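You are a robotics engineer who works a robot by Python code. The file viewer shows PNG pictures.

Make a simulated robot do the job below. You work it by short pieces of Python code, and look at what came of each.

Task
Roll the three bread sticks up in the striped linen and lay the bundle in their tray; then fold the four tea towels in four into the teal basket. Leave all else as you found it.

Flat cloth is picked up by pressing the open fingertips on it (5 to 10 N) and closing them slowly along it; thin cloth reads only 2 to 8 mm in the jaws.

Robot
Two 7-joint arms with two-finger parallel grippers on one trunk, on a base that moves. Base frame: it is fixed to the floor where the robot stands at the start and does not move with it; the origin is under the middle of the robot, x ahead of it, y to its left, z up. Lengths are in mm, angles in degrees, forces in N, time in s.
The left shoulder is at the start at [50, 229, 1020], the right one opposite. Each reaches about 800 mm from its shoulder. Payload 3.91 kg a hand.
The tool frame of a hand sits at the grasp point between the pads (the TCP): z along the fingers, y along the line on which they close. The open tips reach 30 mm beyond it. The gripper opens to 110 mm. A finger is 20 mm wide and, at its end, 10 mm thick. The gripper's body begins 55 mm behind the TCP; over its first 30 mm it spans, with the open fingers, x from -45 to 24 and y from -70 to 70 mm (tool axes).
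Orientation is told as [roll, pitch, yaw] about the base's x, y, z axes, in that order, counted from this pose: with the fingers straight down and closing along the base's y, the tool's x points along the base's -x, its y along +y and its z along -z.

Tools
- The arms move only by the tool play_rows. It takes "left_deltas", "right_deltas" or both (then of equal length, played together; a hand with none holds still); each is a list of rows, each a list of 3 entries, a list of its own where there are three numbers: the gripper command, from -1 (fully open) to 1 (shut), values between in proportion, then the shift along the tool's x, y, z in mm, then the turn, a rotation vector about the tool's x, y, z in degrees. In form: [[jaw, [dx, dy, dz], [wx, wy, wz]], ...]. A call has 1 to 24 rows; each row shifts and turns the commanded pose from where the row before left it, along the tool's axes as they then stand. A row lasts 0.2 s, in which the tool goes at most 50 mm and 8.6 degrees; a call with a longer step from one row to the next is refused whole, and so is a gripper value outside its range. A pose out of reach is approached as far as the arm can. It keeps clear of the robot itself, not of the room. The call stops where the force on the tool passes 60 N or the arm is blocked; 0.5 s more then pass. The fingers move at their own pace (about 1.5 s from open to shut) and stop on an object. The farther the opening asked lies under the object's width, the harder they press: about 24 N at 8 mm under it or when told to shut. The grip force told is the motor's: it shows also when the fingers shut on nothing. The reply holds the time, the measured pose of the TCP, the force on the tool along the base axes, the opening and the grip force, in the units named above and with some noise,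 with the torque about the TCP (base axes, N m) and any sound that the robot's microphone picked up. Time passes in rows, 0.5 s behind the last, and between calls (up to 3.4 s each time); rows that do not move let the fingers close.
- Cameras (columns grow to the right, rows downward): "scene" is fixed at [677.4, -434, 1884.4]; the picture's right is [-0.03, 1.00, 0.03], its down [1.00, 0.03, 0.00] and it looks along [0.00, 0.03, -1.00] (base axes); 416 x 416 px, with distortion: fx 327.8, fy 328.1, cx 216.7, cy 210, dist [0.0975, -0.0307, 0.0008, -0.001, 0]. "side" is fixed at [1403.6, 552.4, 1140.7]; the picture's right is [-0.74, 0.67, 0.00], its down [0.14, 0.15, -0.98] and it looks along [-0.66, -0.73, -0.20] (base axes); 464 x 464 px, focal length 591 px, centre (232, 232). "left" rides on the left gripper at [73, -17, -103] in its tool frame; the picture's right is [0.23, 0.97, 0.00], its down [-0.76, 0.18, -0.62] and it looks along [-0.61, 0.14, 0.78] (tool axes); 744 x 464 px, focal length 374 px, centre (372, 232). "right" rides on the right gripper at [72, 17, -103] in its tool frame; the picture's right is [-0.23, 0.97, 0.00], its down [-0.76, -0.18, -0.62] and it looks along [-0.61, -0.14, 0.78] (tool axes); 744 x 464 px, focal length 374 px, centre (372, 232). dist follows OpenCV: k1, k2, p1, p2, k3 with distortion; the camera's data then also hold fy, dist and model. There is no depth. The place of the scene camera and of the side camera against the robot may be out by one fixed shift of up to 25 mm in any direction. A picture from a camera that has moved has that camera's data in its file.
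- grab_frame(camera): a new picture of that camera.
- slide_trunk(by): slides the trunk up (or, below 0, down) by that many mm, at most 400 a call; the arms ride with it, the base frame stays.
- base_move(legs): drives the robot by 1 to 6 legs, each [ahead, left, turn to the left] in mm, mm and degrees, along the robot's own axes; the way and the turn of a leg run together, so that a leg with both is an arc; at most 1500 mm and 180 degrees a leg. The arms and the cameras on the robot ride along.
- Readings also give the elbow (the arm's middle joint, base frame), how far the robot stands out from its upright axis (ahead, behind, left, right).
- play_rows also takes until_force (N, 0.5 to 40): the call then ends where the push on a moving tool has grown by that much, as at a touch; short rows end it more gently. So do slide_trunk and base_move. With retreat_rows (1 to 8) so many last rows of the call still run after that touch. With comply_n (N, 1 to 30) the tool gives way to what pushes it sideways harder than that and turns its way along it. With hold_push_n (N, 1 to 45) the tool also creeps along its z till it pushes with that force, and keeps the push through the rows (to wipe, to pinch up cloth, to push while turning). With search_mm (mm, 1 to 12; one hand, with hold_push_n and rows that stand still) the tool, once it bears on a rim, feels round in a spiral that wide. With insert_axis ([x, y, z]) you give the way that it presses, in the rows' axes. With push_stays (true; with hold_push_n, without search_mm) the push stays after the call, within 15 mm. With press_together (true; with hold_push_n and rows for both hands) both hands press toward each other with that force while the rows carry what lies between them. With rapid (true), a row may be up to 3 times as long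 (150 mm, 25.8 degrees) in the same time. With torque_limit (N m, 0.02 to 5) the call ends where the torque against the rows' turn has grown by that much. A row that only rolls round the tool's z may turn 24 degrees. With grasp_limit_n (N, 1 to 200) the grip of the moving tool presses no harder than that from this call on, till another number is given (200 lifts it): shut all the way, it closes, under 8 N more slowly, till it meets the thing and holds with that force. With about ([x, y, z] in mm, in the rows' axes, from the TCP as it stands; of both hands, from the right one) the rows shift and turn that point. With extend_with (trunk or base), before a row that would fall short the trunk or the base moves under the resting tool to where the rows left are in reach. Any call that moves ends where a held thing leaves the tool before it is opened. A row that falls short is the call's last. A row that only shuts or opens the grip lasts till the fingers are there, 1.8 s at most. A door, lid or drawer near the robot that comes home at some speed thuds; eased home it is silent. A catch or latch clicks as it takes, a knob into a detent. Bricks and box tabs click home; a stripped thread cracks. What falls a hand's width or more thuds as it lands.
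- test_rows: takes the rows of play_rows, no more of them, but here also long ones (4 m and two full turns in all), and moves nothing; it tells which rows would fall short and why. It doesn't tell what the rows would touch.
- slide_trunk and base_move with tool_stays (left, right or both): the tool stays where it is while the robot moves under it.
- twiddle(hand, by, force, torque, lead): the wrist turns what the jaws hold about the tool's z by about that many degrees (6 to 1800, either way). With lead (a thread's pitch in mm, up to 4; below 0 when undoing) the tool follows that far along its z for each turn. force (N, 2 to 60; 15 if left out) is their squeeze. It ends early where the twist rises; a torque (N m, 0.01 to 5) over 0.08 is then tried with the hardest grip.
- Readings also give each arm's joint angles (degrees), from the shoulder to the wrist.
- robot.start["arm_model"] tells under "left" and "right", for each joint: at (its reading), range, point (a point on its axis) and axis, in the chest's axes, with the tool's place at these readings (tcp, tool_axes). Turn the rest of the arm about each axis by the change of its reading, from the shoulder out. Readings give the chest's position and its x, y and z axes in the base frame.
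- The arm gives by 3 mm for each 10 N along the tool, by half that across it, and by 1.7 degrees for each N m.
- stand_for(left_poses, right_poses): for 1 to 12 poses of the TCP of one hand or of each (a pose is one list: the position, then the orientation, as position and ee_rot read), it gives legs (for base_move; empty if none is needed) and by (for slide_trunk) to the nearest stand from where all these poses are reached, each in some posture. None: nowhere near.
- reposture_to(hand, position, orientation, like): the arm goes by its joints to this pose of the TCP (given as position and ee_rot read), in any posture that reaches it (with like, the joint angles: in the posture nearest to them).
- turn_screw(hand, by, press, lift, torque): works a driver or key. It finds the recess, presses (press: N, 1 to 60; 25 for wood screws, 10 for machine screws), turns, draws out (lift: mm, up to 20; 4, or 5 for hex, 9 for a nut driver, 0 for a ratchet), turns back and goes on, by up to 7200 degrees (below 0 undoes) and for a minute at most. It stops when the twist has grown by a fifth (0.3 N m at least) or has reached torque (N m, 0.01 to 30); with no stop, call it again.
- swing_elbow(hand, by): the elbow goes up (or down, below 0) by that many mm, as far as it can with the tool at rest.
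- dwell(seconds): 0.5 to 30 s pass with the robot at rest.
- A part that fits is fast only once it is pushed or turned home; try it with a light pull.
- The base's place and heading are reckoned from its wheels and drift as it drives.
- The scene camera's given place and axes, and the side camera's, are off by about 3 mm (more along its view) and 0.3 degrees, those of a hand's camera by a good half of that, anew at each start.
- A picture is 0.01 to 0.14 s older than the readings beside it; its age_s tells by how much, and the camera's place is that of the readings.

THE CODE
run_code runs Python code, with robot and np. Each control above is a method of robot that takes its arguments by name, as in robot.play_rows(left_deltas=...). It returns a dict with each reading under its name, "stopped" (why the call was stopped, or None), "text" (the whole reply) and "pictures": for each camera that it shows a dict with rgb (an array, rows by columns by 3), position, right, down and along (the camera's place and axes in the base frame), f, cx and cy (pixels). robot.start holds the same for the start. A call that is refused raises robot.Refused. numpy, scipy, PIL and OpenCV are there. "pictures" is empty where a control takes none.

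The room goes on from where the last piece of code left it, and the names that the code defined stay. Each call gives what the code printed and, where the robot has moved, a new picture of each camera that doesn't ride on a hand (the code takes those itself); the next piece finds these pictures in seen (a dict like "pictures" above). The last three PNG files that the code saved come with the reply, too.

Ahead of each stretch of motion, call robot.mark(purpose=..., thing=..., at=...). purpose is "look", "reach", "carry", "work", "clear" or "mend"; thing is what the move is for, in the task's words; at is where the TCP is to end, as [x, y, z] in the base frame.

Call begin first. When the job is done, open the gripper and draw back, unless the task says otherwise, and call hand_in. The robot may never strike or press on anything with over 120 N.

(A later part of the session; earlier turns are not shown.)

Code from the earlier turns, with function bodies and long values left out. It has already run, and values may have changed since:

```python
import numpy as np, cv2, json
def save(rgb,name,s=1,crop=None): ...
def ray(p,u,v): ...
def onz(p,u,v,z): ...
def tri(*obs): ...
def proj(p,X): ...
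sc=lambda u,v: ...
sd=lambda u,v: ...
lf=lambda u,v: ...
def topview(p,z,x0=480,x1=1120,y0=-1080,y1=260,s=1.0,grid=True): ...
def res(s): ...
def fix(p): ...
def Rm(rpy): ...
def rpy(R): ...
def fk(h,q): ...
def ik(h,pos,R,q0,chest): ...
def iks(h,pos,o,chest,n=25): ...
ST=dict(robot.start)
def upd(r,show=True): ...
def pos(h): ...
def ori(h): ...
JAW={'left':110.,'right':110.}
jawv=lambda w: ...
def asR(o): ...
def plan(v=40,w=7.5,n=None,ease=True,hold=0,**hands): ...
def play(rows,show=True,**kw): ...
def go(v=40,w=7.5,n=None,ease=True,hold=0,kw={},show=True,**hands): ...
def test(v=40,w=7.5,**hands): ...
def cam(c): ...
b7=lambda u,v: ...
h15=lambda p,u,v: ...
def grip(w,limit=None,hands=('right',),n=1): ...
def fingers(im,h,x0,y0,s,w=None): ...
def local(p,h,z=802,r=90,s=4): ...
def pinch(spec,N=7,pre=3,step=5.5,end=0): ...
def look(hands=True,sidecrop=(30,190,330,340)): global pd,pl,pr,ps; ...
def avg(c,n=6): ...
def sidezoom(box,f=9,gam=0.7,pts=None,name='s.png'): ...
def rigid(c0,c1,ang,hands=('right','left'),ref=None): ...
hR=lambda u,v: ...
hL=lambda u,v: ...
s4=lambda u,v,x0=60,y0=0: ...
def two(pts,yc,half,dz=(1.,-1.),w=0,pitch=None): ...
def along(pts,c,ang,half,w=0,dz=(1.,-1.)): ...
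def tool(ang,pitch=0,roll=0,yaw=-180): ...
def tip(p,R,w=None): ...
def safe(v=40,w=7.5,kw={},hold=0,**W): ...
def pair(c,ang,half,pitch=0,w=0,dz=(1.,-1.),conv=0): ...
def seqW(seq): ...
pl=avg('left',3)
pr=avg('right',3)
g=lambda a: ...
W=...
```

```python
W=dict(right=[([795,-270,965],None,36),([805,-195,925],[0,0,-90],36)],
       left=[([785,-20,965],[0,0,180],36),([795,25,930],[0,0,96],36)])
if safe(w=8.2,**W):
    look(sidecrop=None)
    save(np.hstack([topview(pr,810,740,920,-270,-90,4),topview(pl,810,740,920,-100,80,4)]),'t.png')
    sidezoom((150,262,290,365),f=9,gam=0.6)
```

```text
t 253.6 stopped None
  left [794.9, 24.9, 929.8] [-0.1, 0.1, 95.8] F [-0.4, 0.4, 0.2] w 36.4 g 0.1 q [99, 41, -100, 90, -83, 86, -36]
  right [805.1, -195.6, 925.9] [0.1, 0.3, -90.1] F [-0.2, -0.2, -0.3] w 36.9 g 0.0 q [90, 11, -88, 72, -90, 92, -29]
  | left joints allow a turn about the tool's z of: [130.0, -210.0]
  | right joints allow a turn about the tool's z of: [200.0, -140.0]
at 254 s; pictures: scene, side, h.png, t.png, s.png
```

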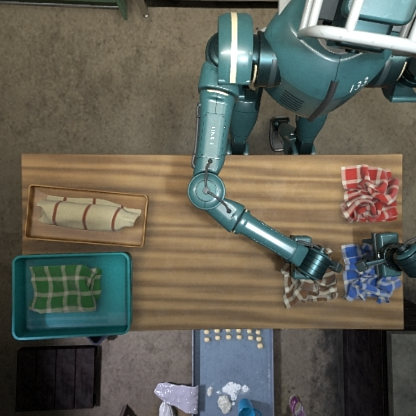

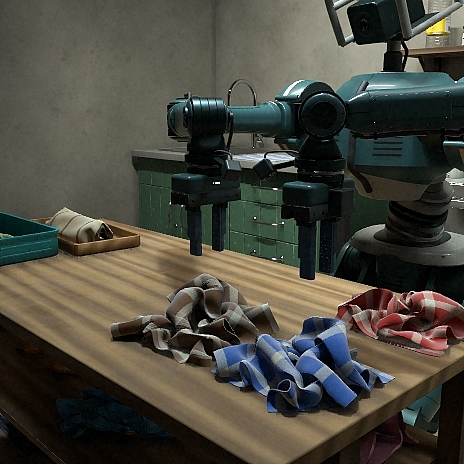

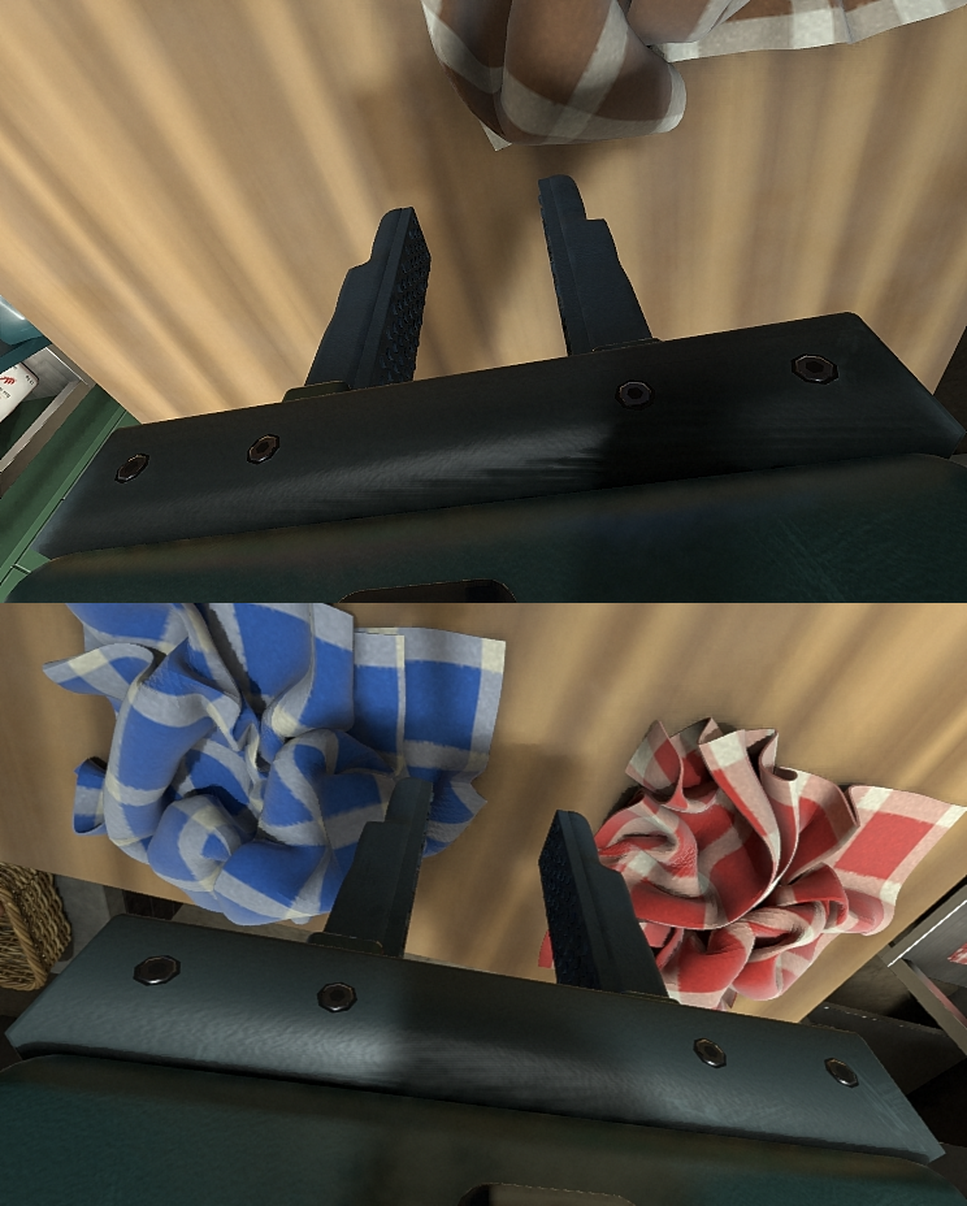

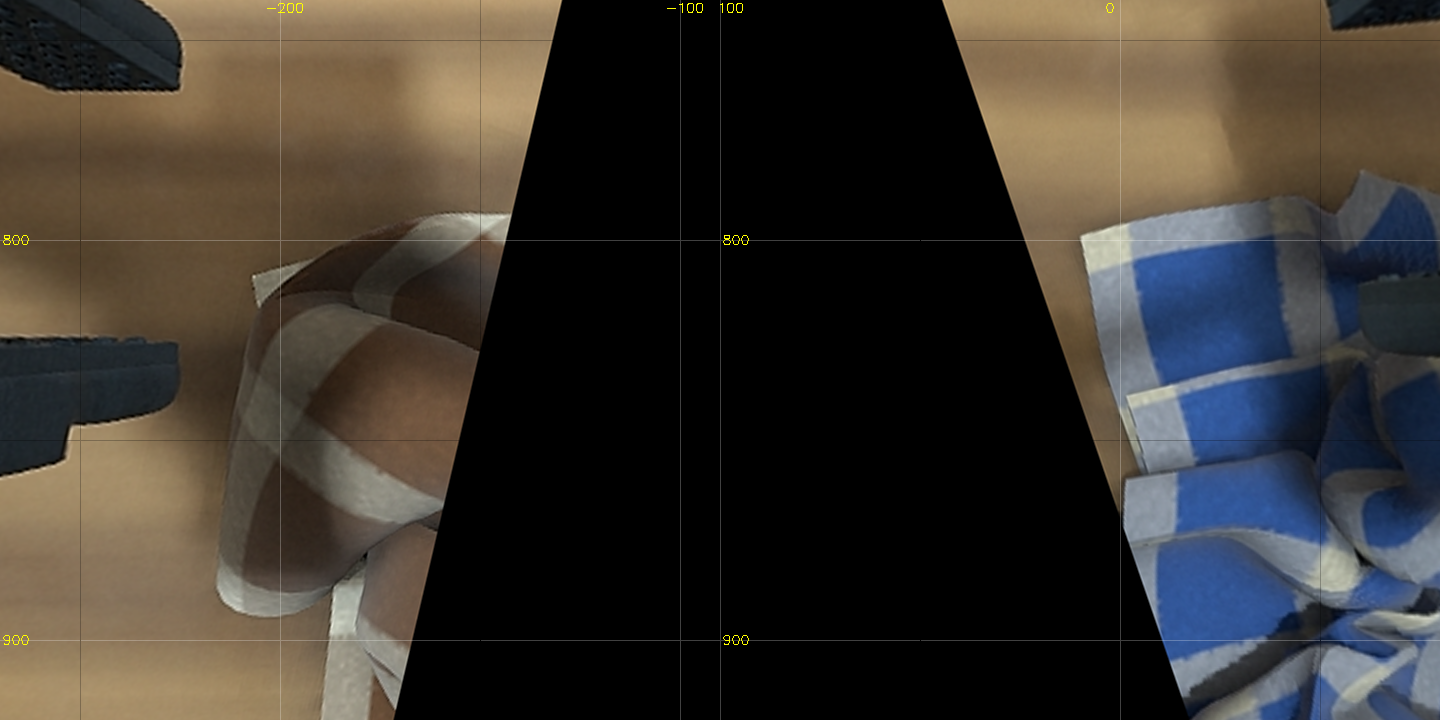

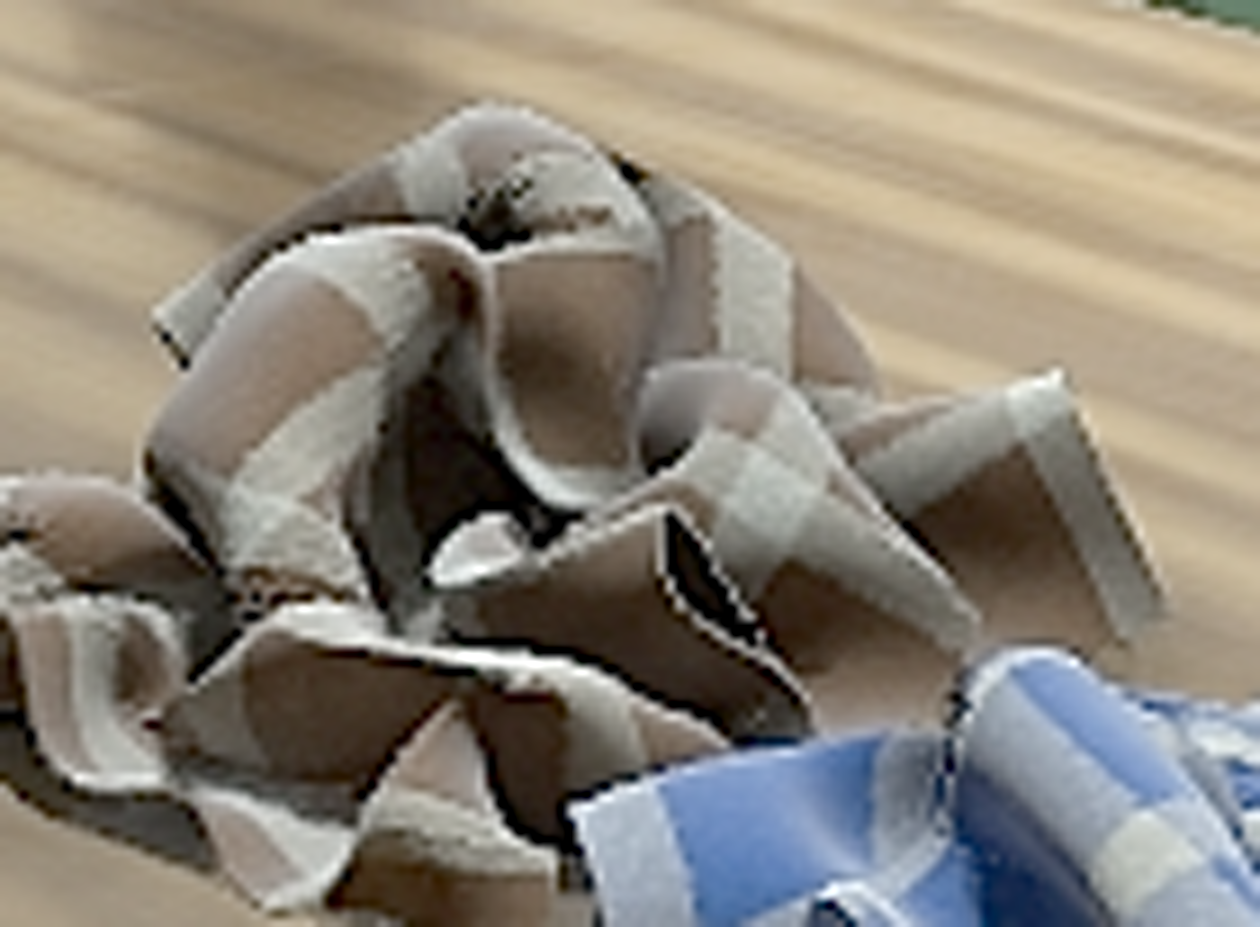

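```python
Rr=tool(12,0,35,yaw=-90);zz=Rr[:,2];print(zz)
tg=np.array([823,-183,811.])
W=dict(right=[tip(tg-zz*85,tool(8,0,24,yaw=-90),32),tip(tg-zz*50,Rr,31)])
if safe(v=25,**W):
    pr0=pr
    look(sidecrop=None)
    save(topview(pr,808,750,900,-270,-110,5),'t.png')
```

```text
[-0.11925325  0.56104242 -0.81915204]
t 255.5 stopped None
  left [795.0, 24.6, 930.1] [-0.1, 0.1, 95.9] F [-0.2, 0.0, 0.1] w 36.4 g 0.1 q [99, 41, -100, 90, -83, 86, -36]
  right [833.0, -228.0, 876.1] [-0.1, 34.7, -77.8] F [0.2, -0.4, 0.5] w 30.8 g 0.1 q [74, 23, -74, 66, -76, 76, -65]
  | right joints allow a turn about the tool's z of: [240.0, -100.0]
at 255 s; pictures: scene, side, h.png, t.png
```

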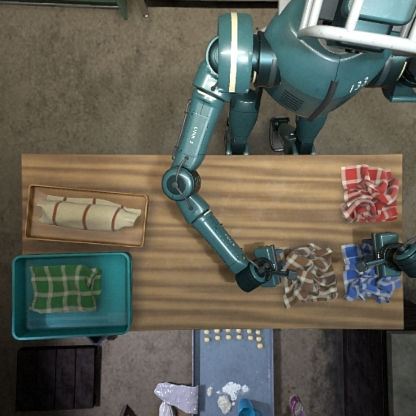

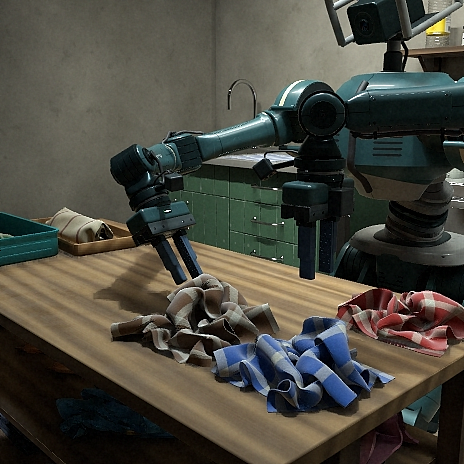

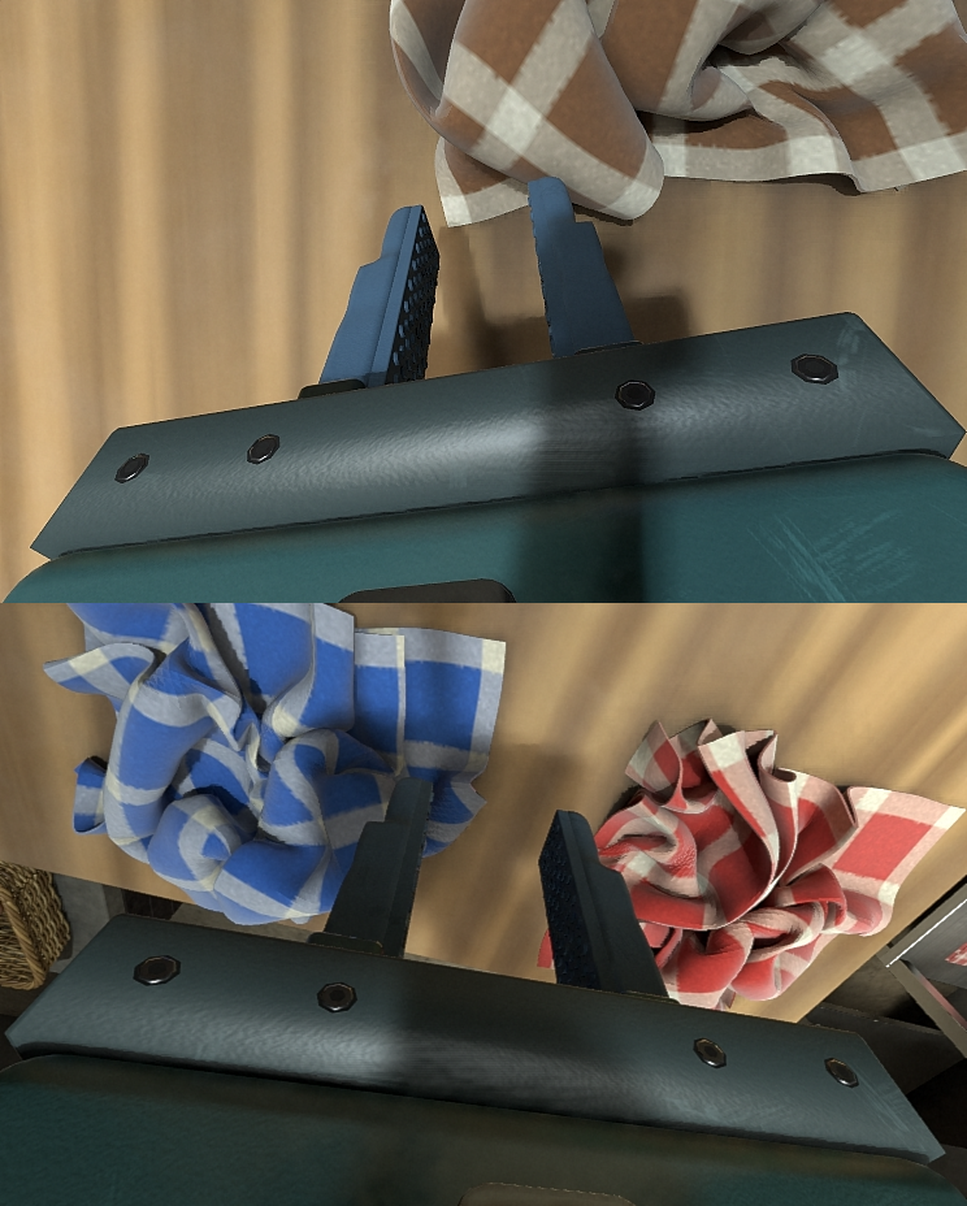

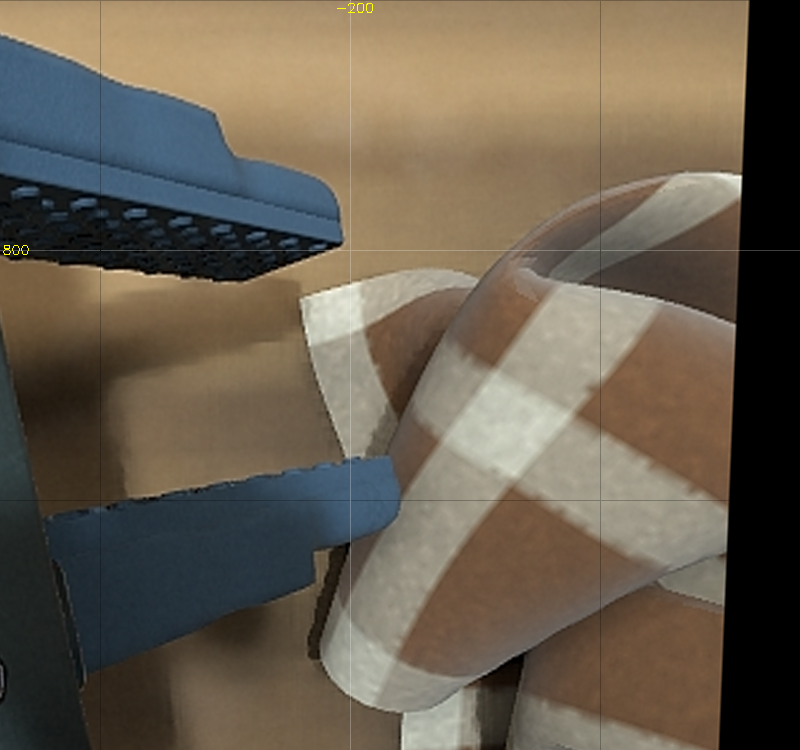

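```python
H=lambda p,u,v:(p,u/1.3-0.12,v/1.3-0.12)
print('corner',tri(H(pr0,497,151),H(pr,447,227)))
print('crossing',tri(H(pr0,563,120),H(pr,517,122)))
print('loop end',tri(H(pr0,678,120),H(pr,640,205)))
print('edge crossing',tri(H(pr0,487,78),H(pr,438,112)))
save(np.hstack([pr0['rgb'][0:200,280:560],pr['rgb'][0:200,280:560]]),'h.png',2.6)
```

```text
corner (array([ 808.8, -209.8,  804. ]), [0.4, 0.4])
crossing (array([ 838.4, -183.4,  857.6]), [1.4, 1.4])
loop end (array([ 881.8, -203. ,  833.1]), [2.0, 2.0])
edge crossing (array([ 811.6, -171.3,  830.5]), [1.6, 1.6])
at 255 s; pictures: h.png
```

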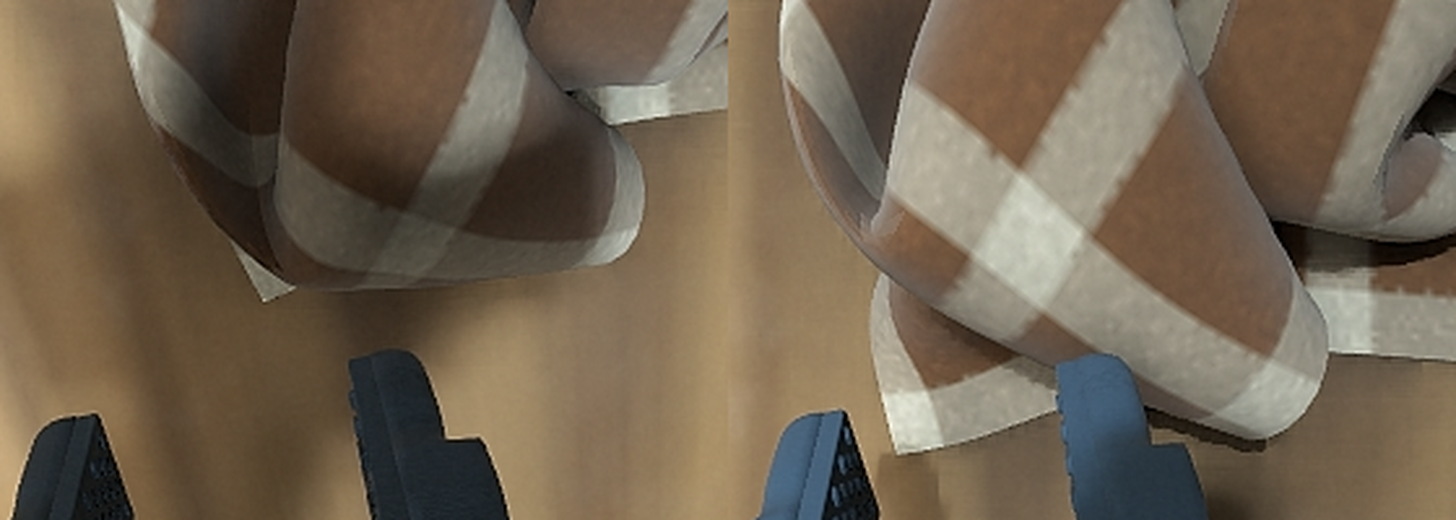

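```python
robot.mark(purpose='work',thing='brown tea towel: slide its corner out from under the heap',at=[786,-228,832])
T=np.array([798.2,-187.2,807.5])
safe(v=12,right=[tip(T-zz*25,Rr,31),tip(T,Rr,31)])
safe(v=9,right=[tip(T+[-14,-26,0],Rr,31),tip(T+[-15,-29,10],Rr,32),tip(T+[8,-30,22],tool(12,0,28,yaw=-90),33)])
look(sidecrop=None)
save(topview(pr,804,740,890,-290,-130,5),'t.png')
```

```text
t 257.3 stopped None
  left [794.8, 24.4, 930.3] [-0.1, 0.1, 95.9] F [-0.1, 0.0, 0.1] w 36.4 g 0.1 q [99, 41, -100, 90, -83, 86, -36]
  right [801.1, -204.4, 834.1] [0.2, 35.2, -78.1] F [-0.1, -1.0, 4.2] w 30.7 g 0.1 q [69, 24, -76, 74, -80, 69, -60]
  | right joints allow a turn about the tool's z of: [270.0, -110.0]
t 259.7 stopped None
  left [795.0, 24.4, 930.1] [-0.1, 0.1, 95.9] F [-0.1, 0.0, 0.2] w 36.4 g 0.1 q [99, 41, -100, 90, -83, 86, -36]
  right [809.2, -230.6, 854.0] [-0.3, 28.0, -78.0] F [0.1, 0.0, 0.3] w 33.8 g 0.1 q [74, 25, -78, 74, -82, 75, -58]
  | right joints allow a turn about the tool's z of: [230.0, -110.0]
at 260 s; pictures: scene, side, h.png, t.png
```

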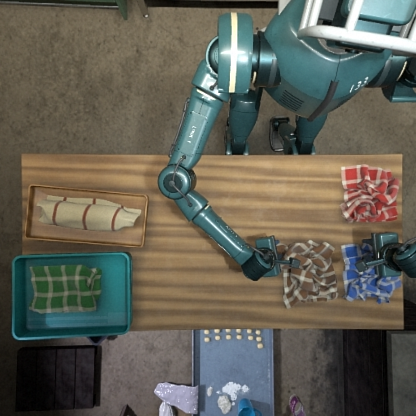

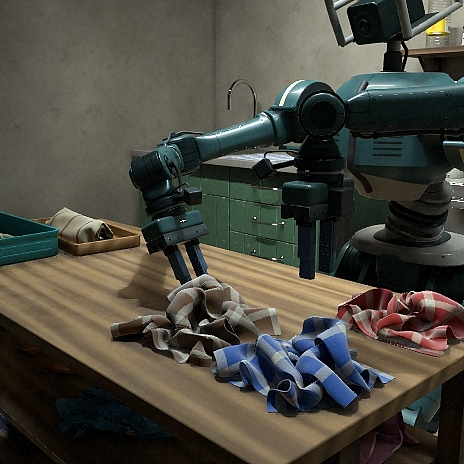

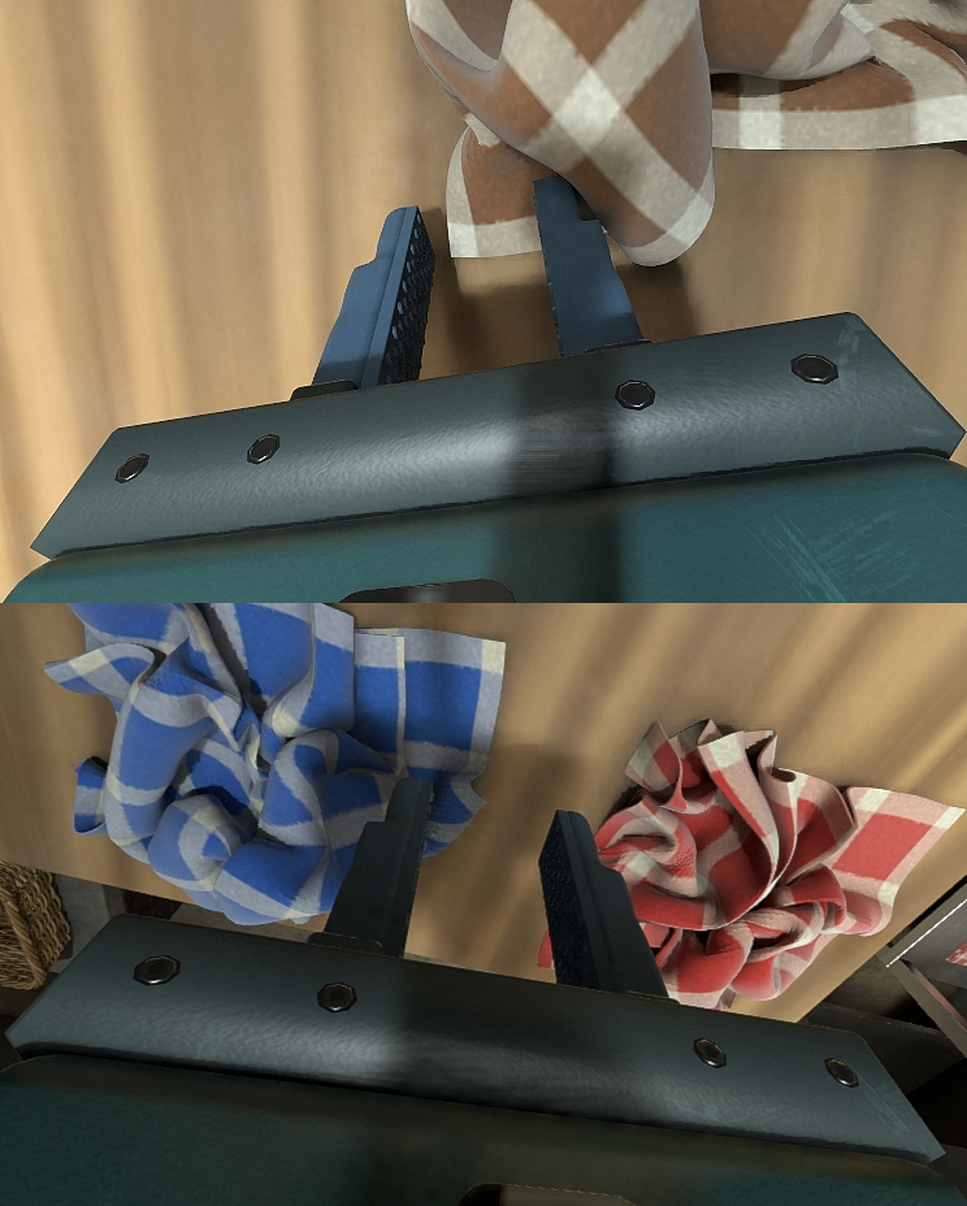

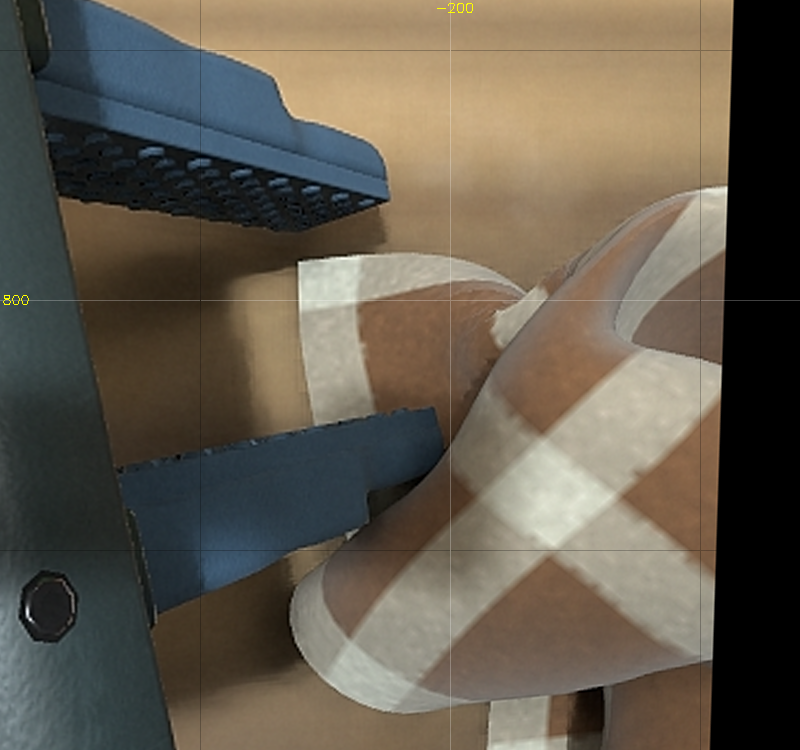

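```python
print(pos('right'),ori('right'),pos('left'),ori('left'),JAW)
look()
```

```text
[ 809.2 -230.6  854. ] [[-0.18357513  0.97762312 -0.10272883]
 [ 0.86365307  0.21031326  0.45811757]
 [ 0.46947156 -0.00462308 -0.88293549]] [795.   24.4 930.1] [[ 0.10279238 -0.99470099  0.00191549]
 [-0.9947013  -0.10279541 -0.00155667]
 [ 0.00174533 -0.00174533 -0.99999695]] {'left': 36.0, 'right': 33.0}
at 260 s; pictures: h.png, s.png
```

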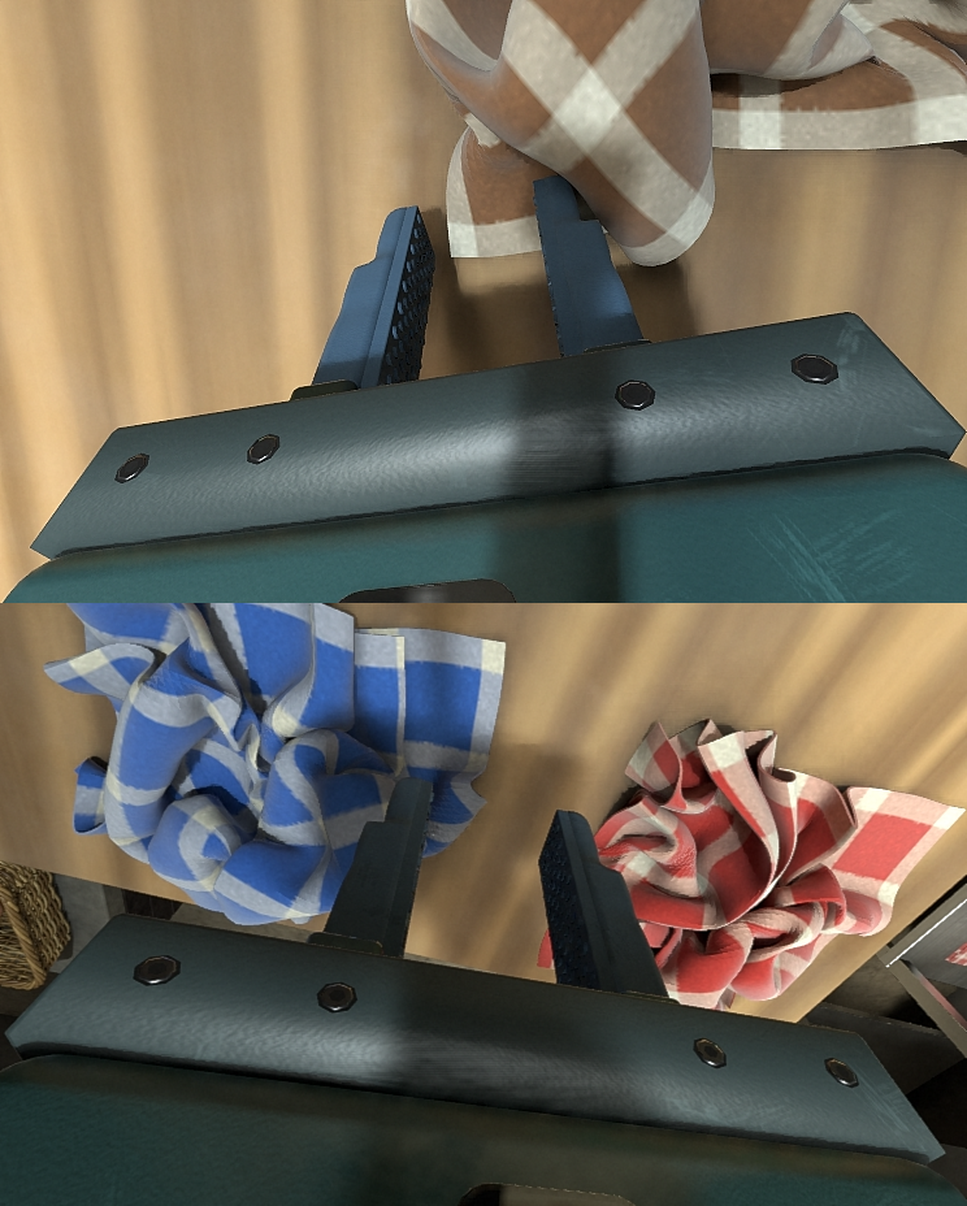

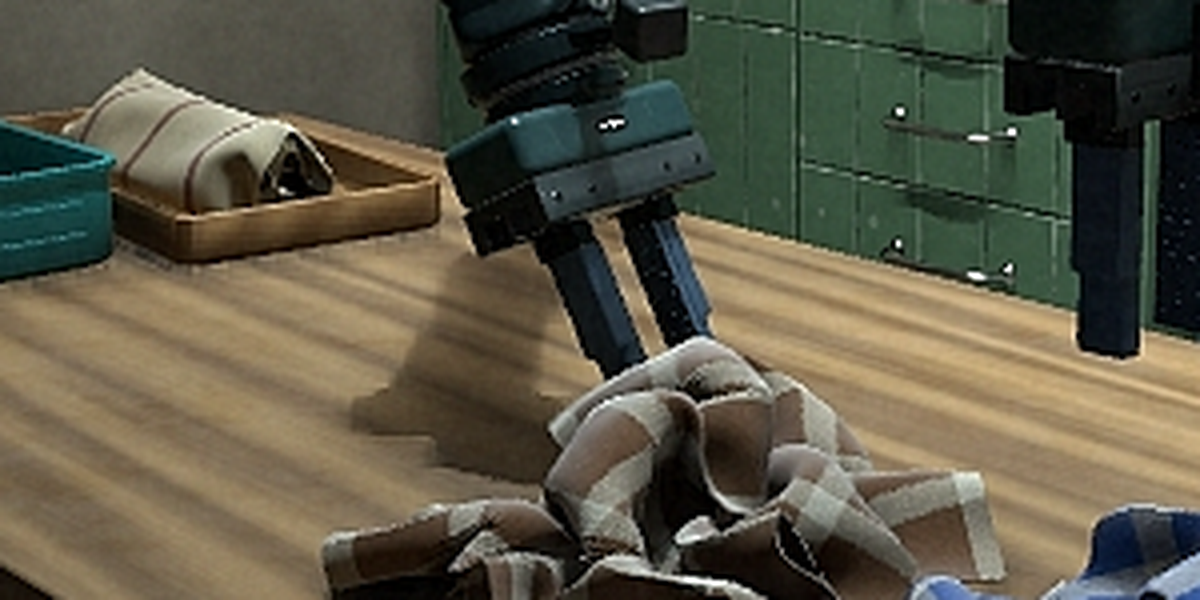

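```python
pr=avg('right',4) if False else cam('right')
im=topview(pr,802,750,950,-280,-80,4.5)
save(im,'a.png',1)
ps=cam('scene')
save(topview(ps,802,480,1120,-420,260,1.5),'b.png',1)
for uv in [(452,257),(447,190),(462,135),(540,250),(612,243),(480,130),(716,148),(965,143)]:
    print(uv,onz(*hR(*uv),802).round(0))
print(tip(pos('right')+60*ori('right')[:,2],ori('right'))[0])
```

```text
(452, 257) [ 792. -231.  802.]
(447, 190) [ 791. -207.  802.]
(462, 135) [ 796. -188.  802.]
(540, 250) [ 825. -228.  802.]
(612, 243) [ 850. -225.  802.]
(480, 130) [ 802. -186.  802.]
(716, 148) [ 882. -192.  802.]
(965, 143) [ 958. -191.  802.]
[ 806.11813498 -216.8564729   827.51193531]
at 260 s; pictures: a.png, b.png
```

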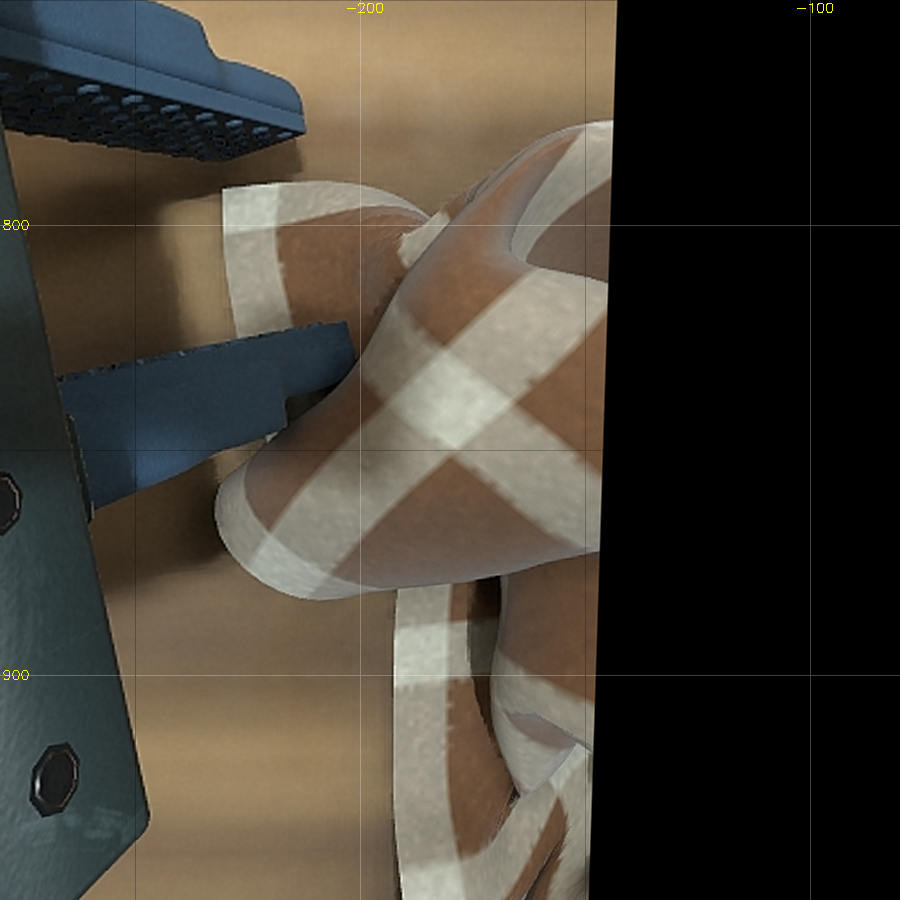

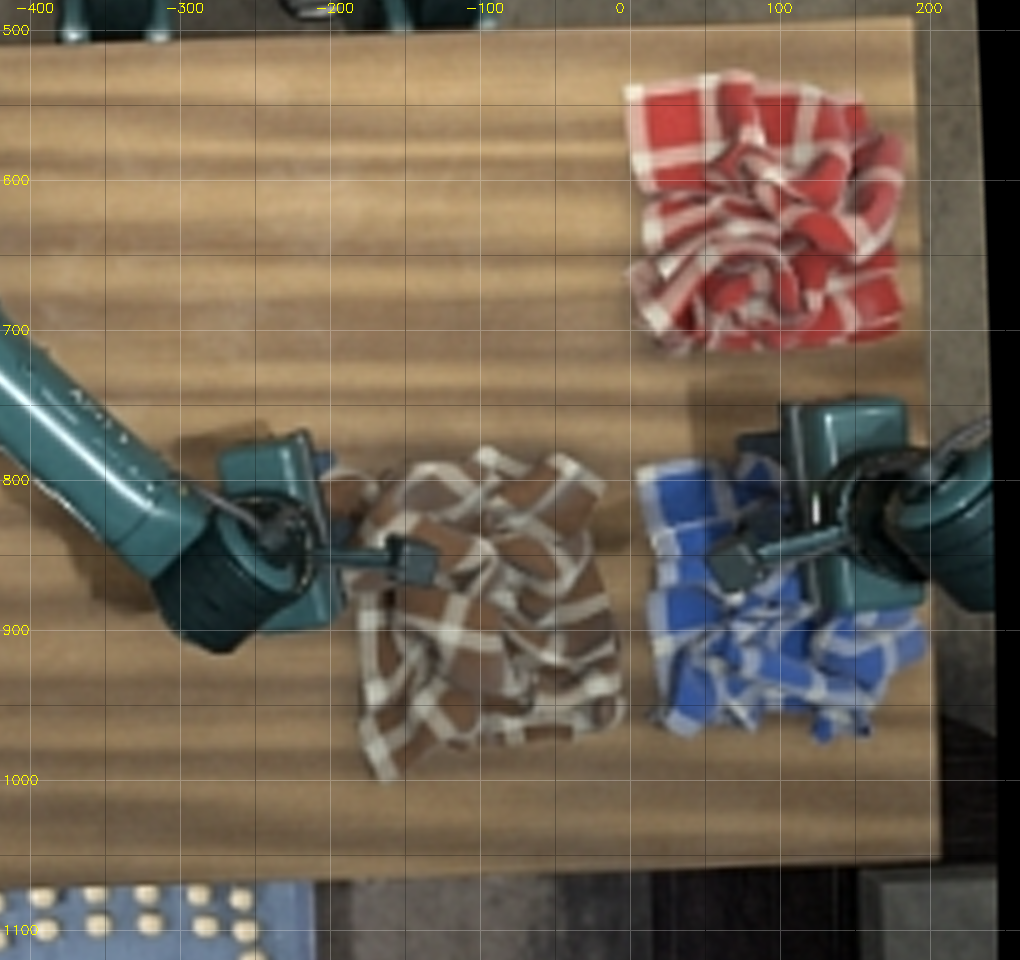

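```python
robot.mark(purpose='reach',thing='brown tea towel, near corner',at=[812,-224,837])
R1=tool(10,0,28,yaw=-90);R2=tool(6,0,27,yaw=-90)
r=go(v=8,right=[tip([807,-215.5,815],R1,33),tip([811.5,-210.5,810],R2,33)])
look(sidecrop=None)
```

```text
t 260.9 stopped None
  left [795.0, 24.5, 930.0] [-0.1, 0.1, 95.9] F [-0.1, 0.1, 0.0] w 36.4 g 0.0 q [99, 41, -100, 90, -83, 86, -36]
  right [813.4, -223.9, 836.9] [0.0, 26.9, -84.0] F [0.3, -0.2, 0.3] w 33.8 g 0.0 q [73, 25, -79, 75, -86, 71, -51]
  | right joints allow a turn about the tool's z of: [220.0, -120.0]
at 261 s; pictures: scene, side, h.png
```

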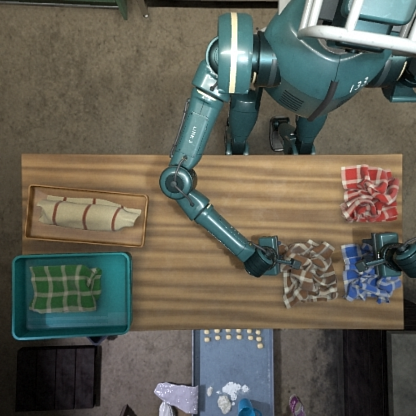

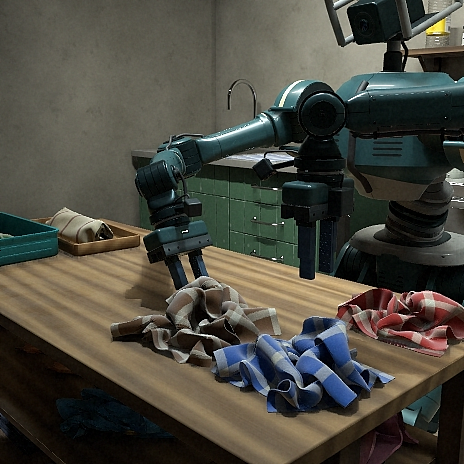

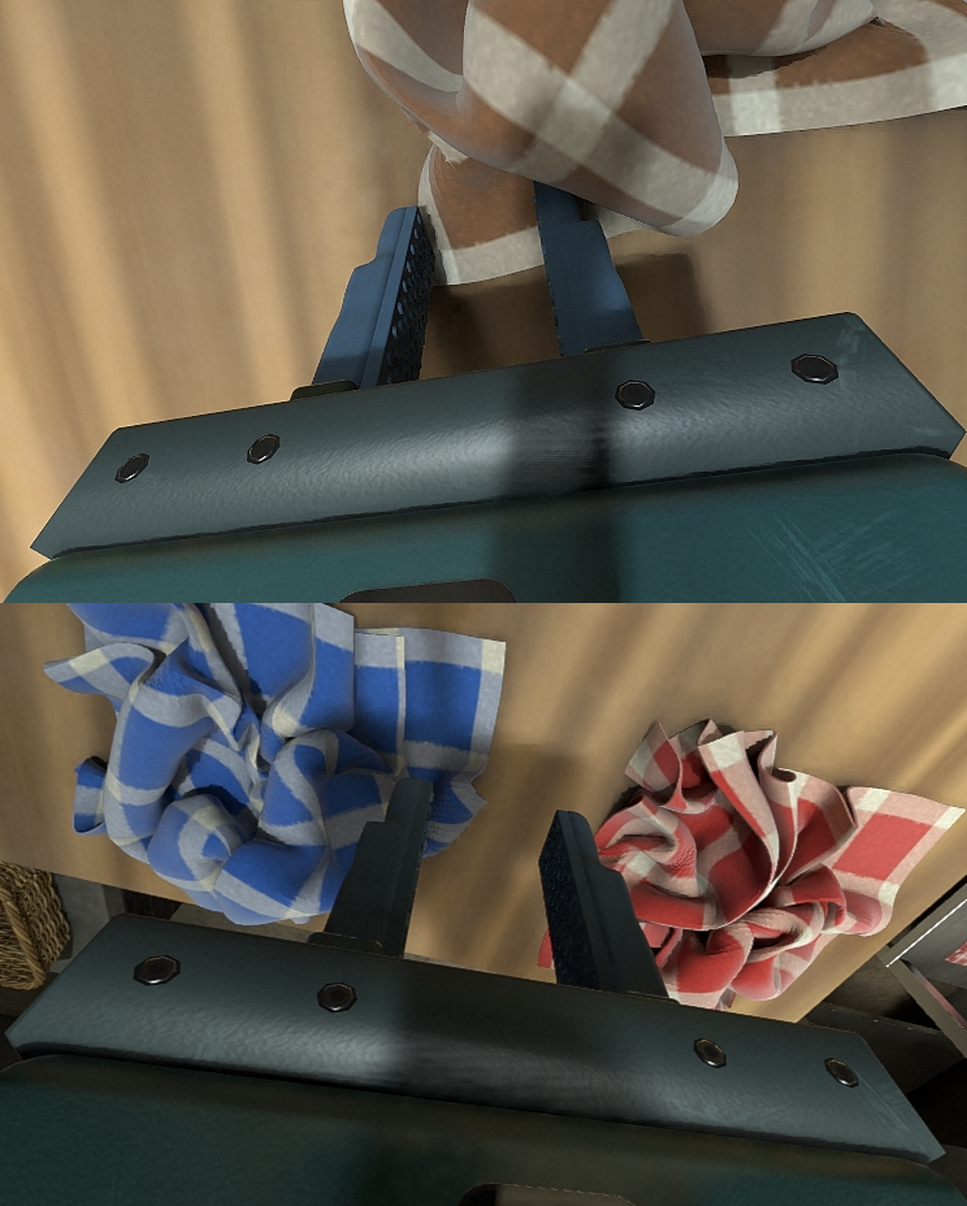

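```python
robot.mark(purpose='reach',thing='brown tea towel, near corner (pinch)',at=[805,-224,834])
r=pinch(dict(right=[-8,-1,0]),N=7,pre=4)
look(sidecrop=None)
```

```text
t 263.5 stopped None
  left [794.8, 24.5, 930.1] [-0.1, 0.1, 95.9] F [0.0, 0.1, -0.1] w 36.4 g 0.0 q [99, 41, -100, 90, -83, 86, -36]
  right [806.4, -221.0, 835.0] [0.6, 26.9, -84.0] F [2.0, -1.1, 7.4] w 3.0 g 5.5 q [72, 25, -80, 78, -87, 70, -49]
  | right joints allow a turn about the tool's z of: [220.0, -120.0]
at 264 s; pictures: scene, side, h.png
```

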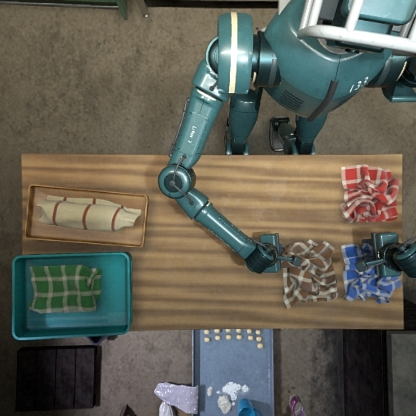

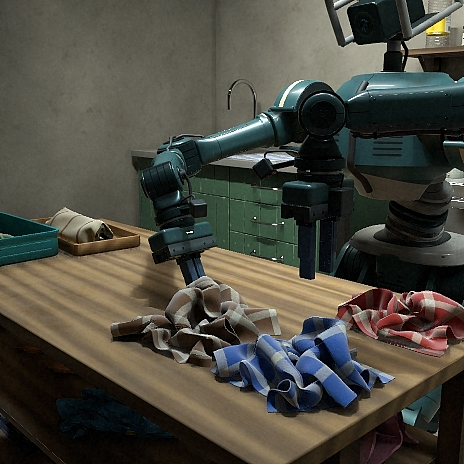

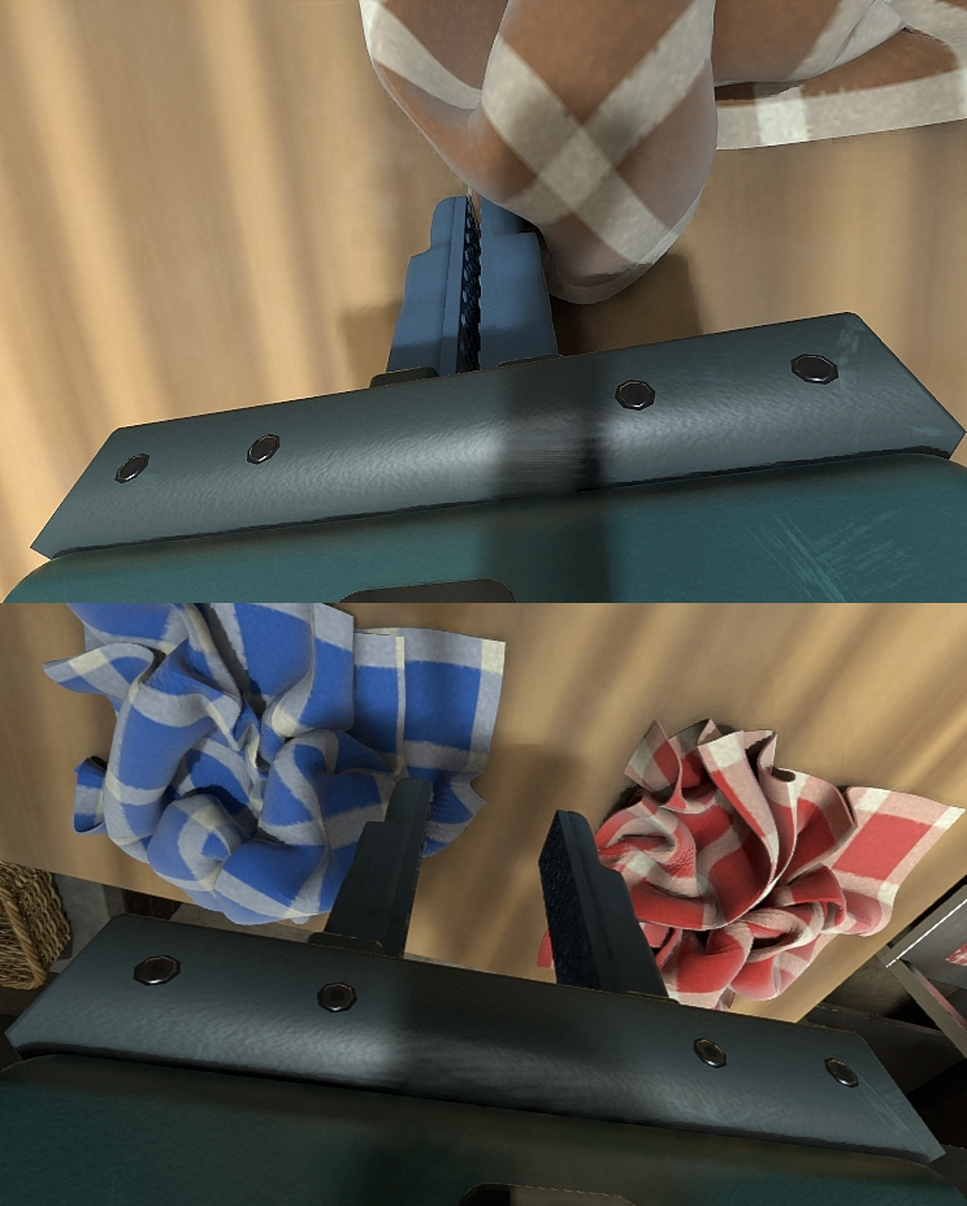

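```python
robot.mark(purpose='work',thing='brown tea towel (draw the near hem straight)',at=[775,-315,872])
r=go(v=18,right=[tip([797,-235,815],tool(5,0,22,yaw=-90),0),tip([772,-315,840],tool(0,0,0,yaw=-90),0)],
     left=[([792,8,926],Rm([0,0,95]),36),([782,-45,912],Rm([0,0,90]),34)])
look()
save(topview(ps,802,480,1120,-420,260,1.5),'b.png',1)
```

```text
t 265.7 stopped None
  left [782.1, -45.2, 911.2] [-0.1, -0.1, 90.4] F [-0.3, 0.1, 0.1] w 33.4 g 0.0 q [97, 32, -99, 91, -84, 84, -32]
  right [771.4, -315.3, 866.7] [-0.4, -0.2, -89.7] F [0.0, 0.5, -0.2] w 2.8 g 4.6 q [83, 33, -88, 92, -96, 89, -31]
  | left joints allow a turn about the tool's z of: [140.0, -200.0]
  | right joints allow a turn about the tool's z of: [200.0, -140.0]
at 266 s; pictures: scene, side, h.png, s.png, b.png
```

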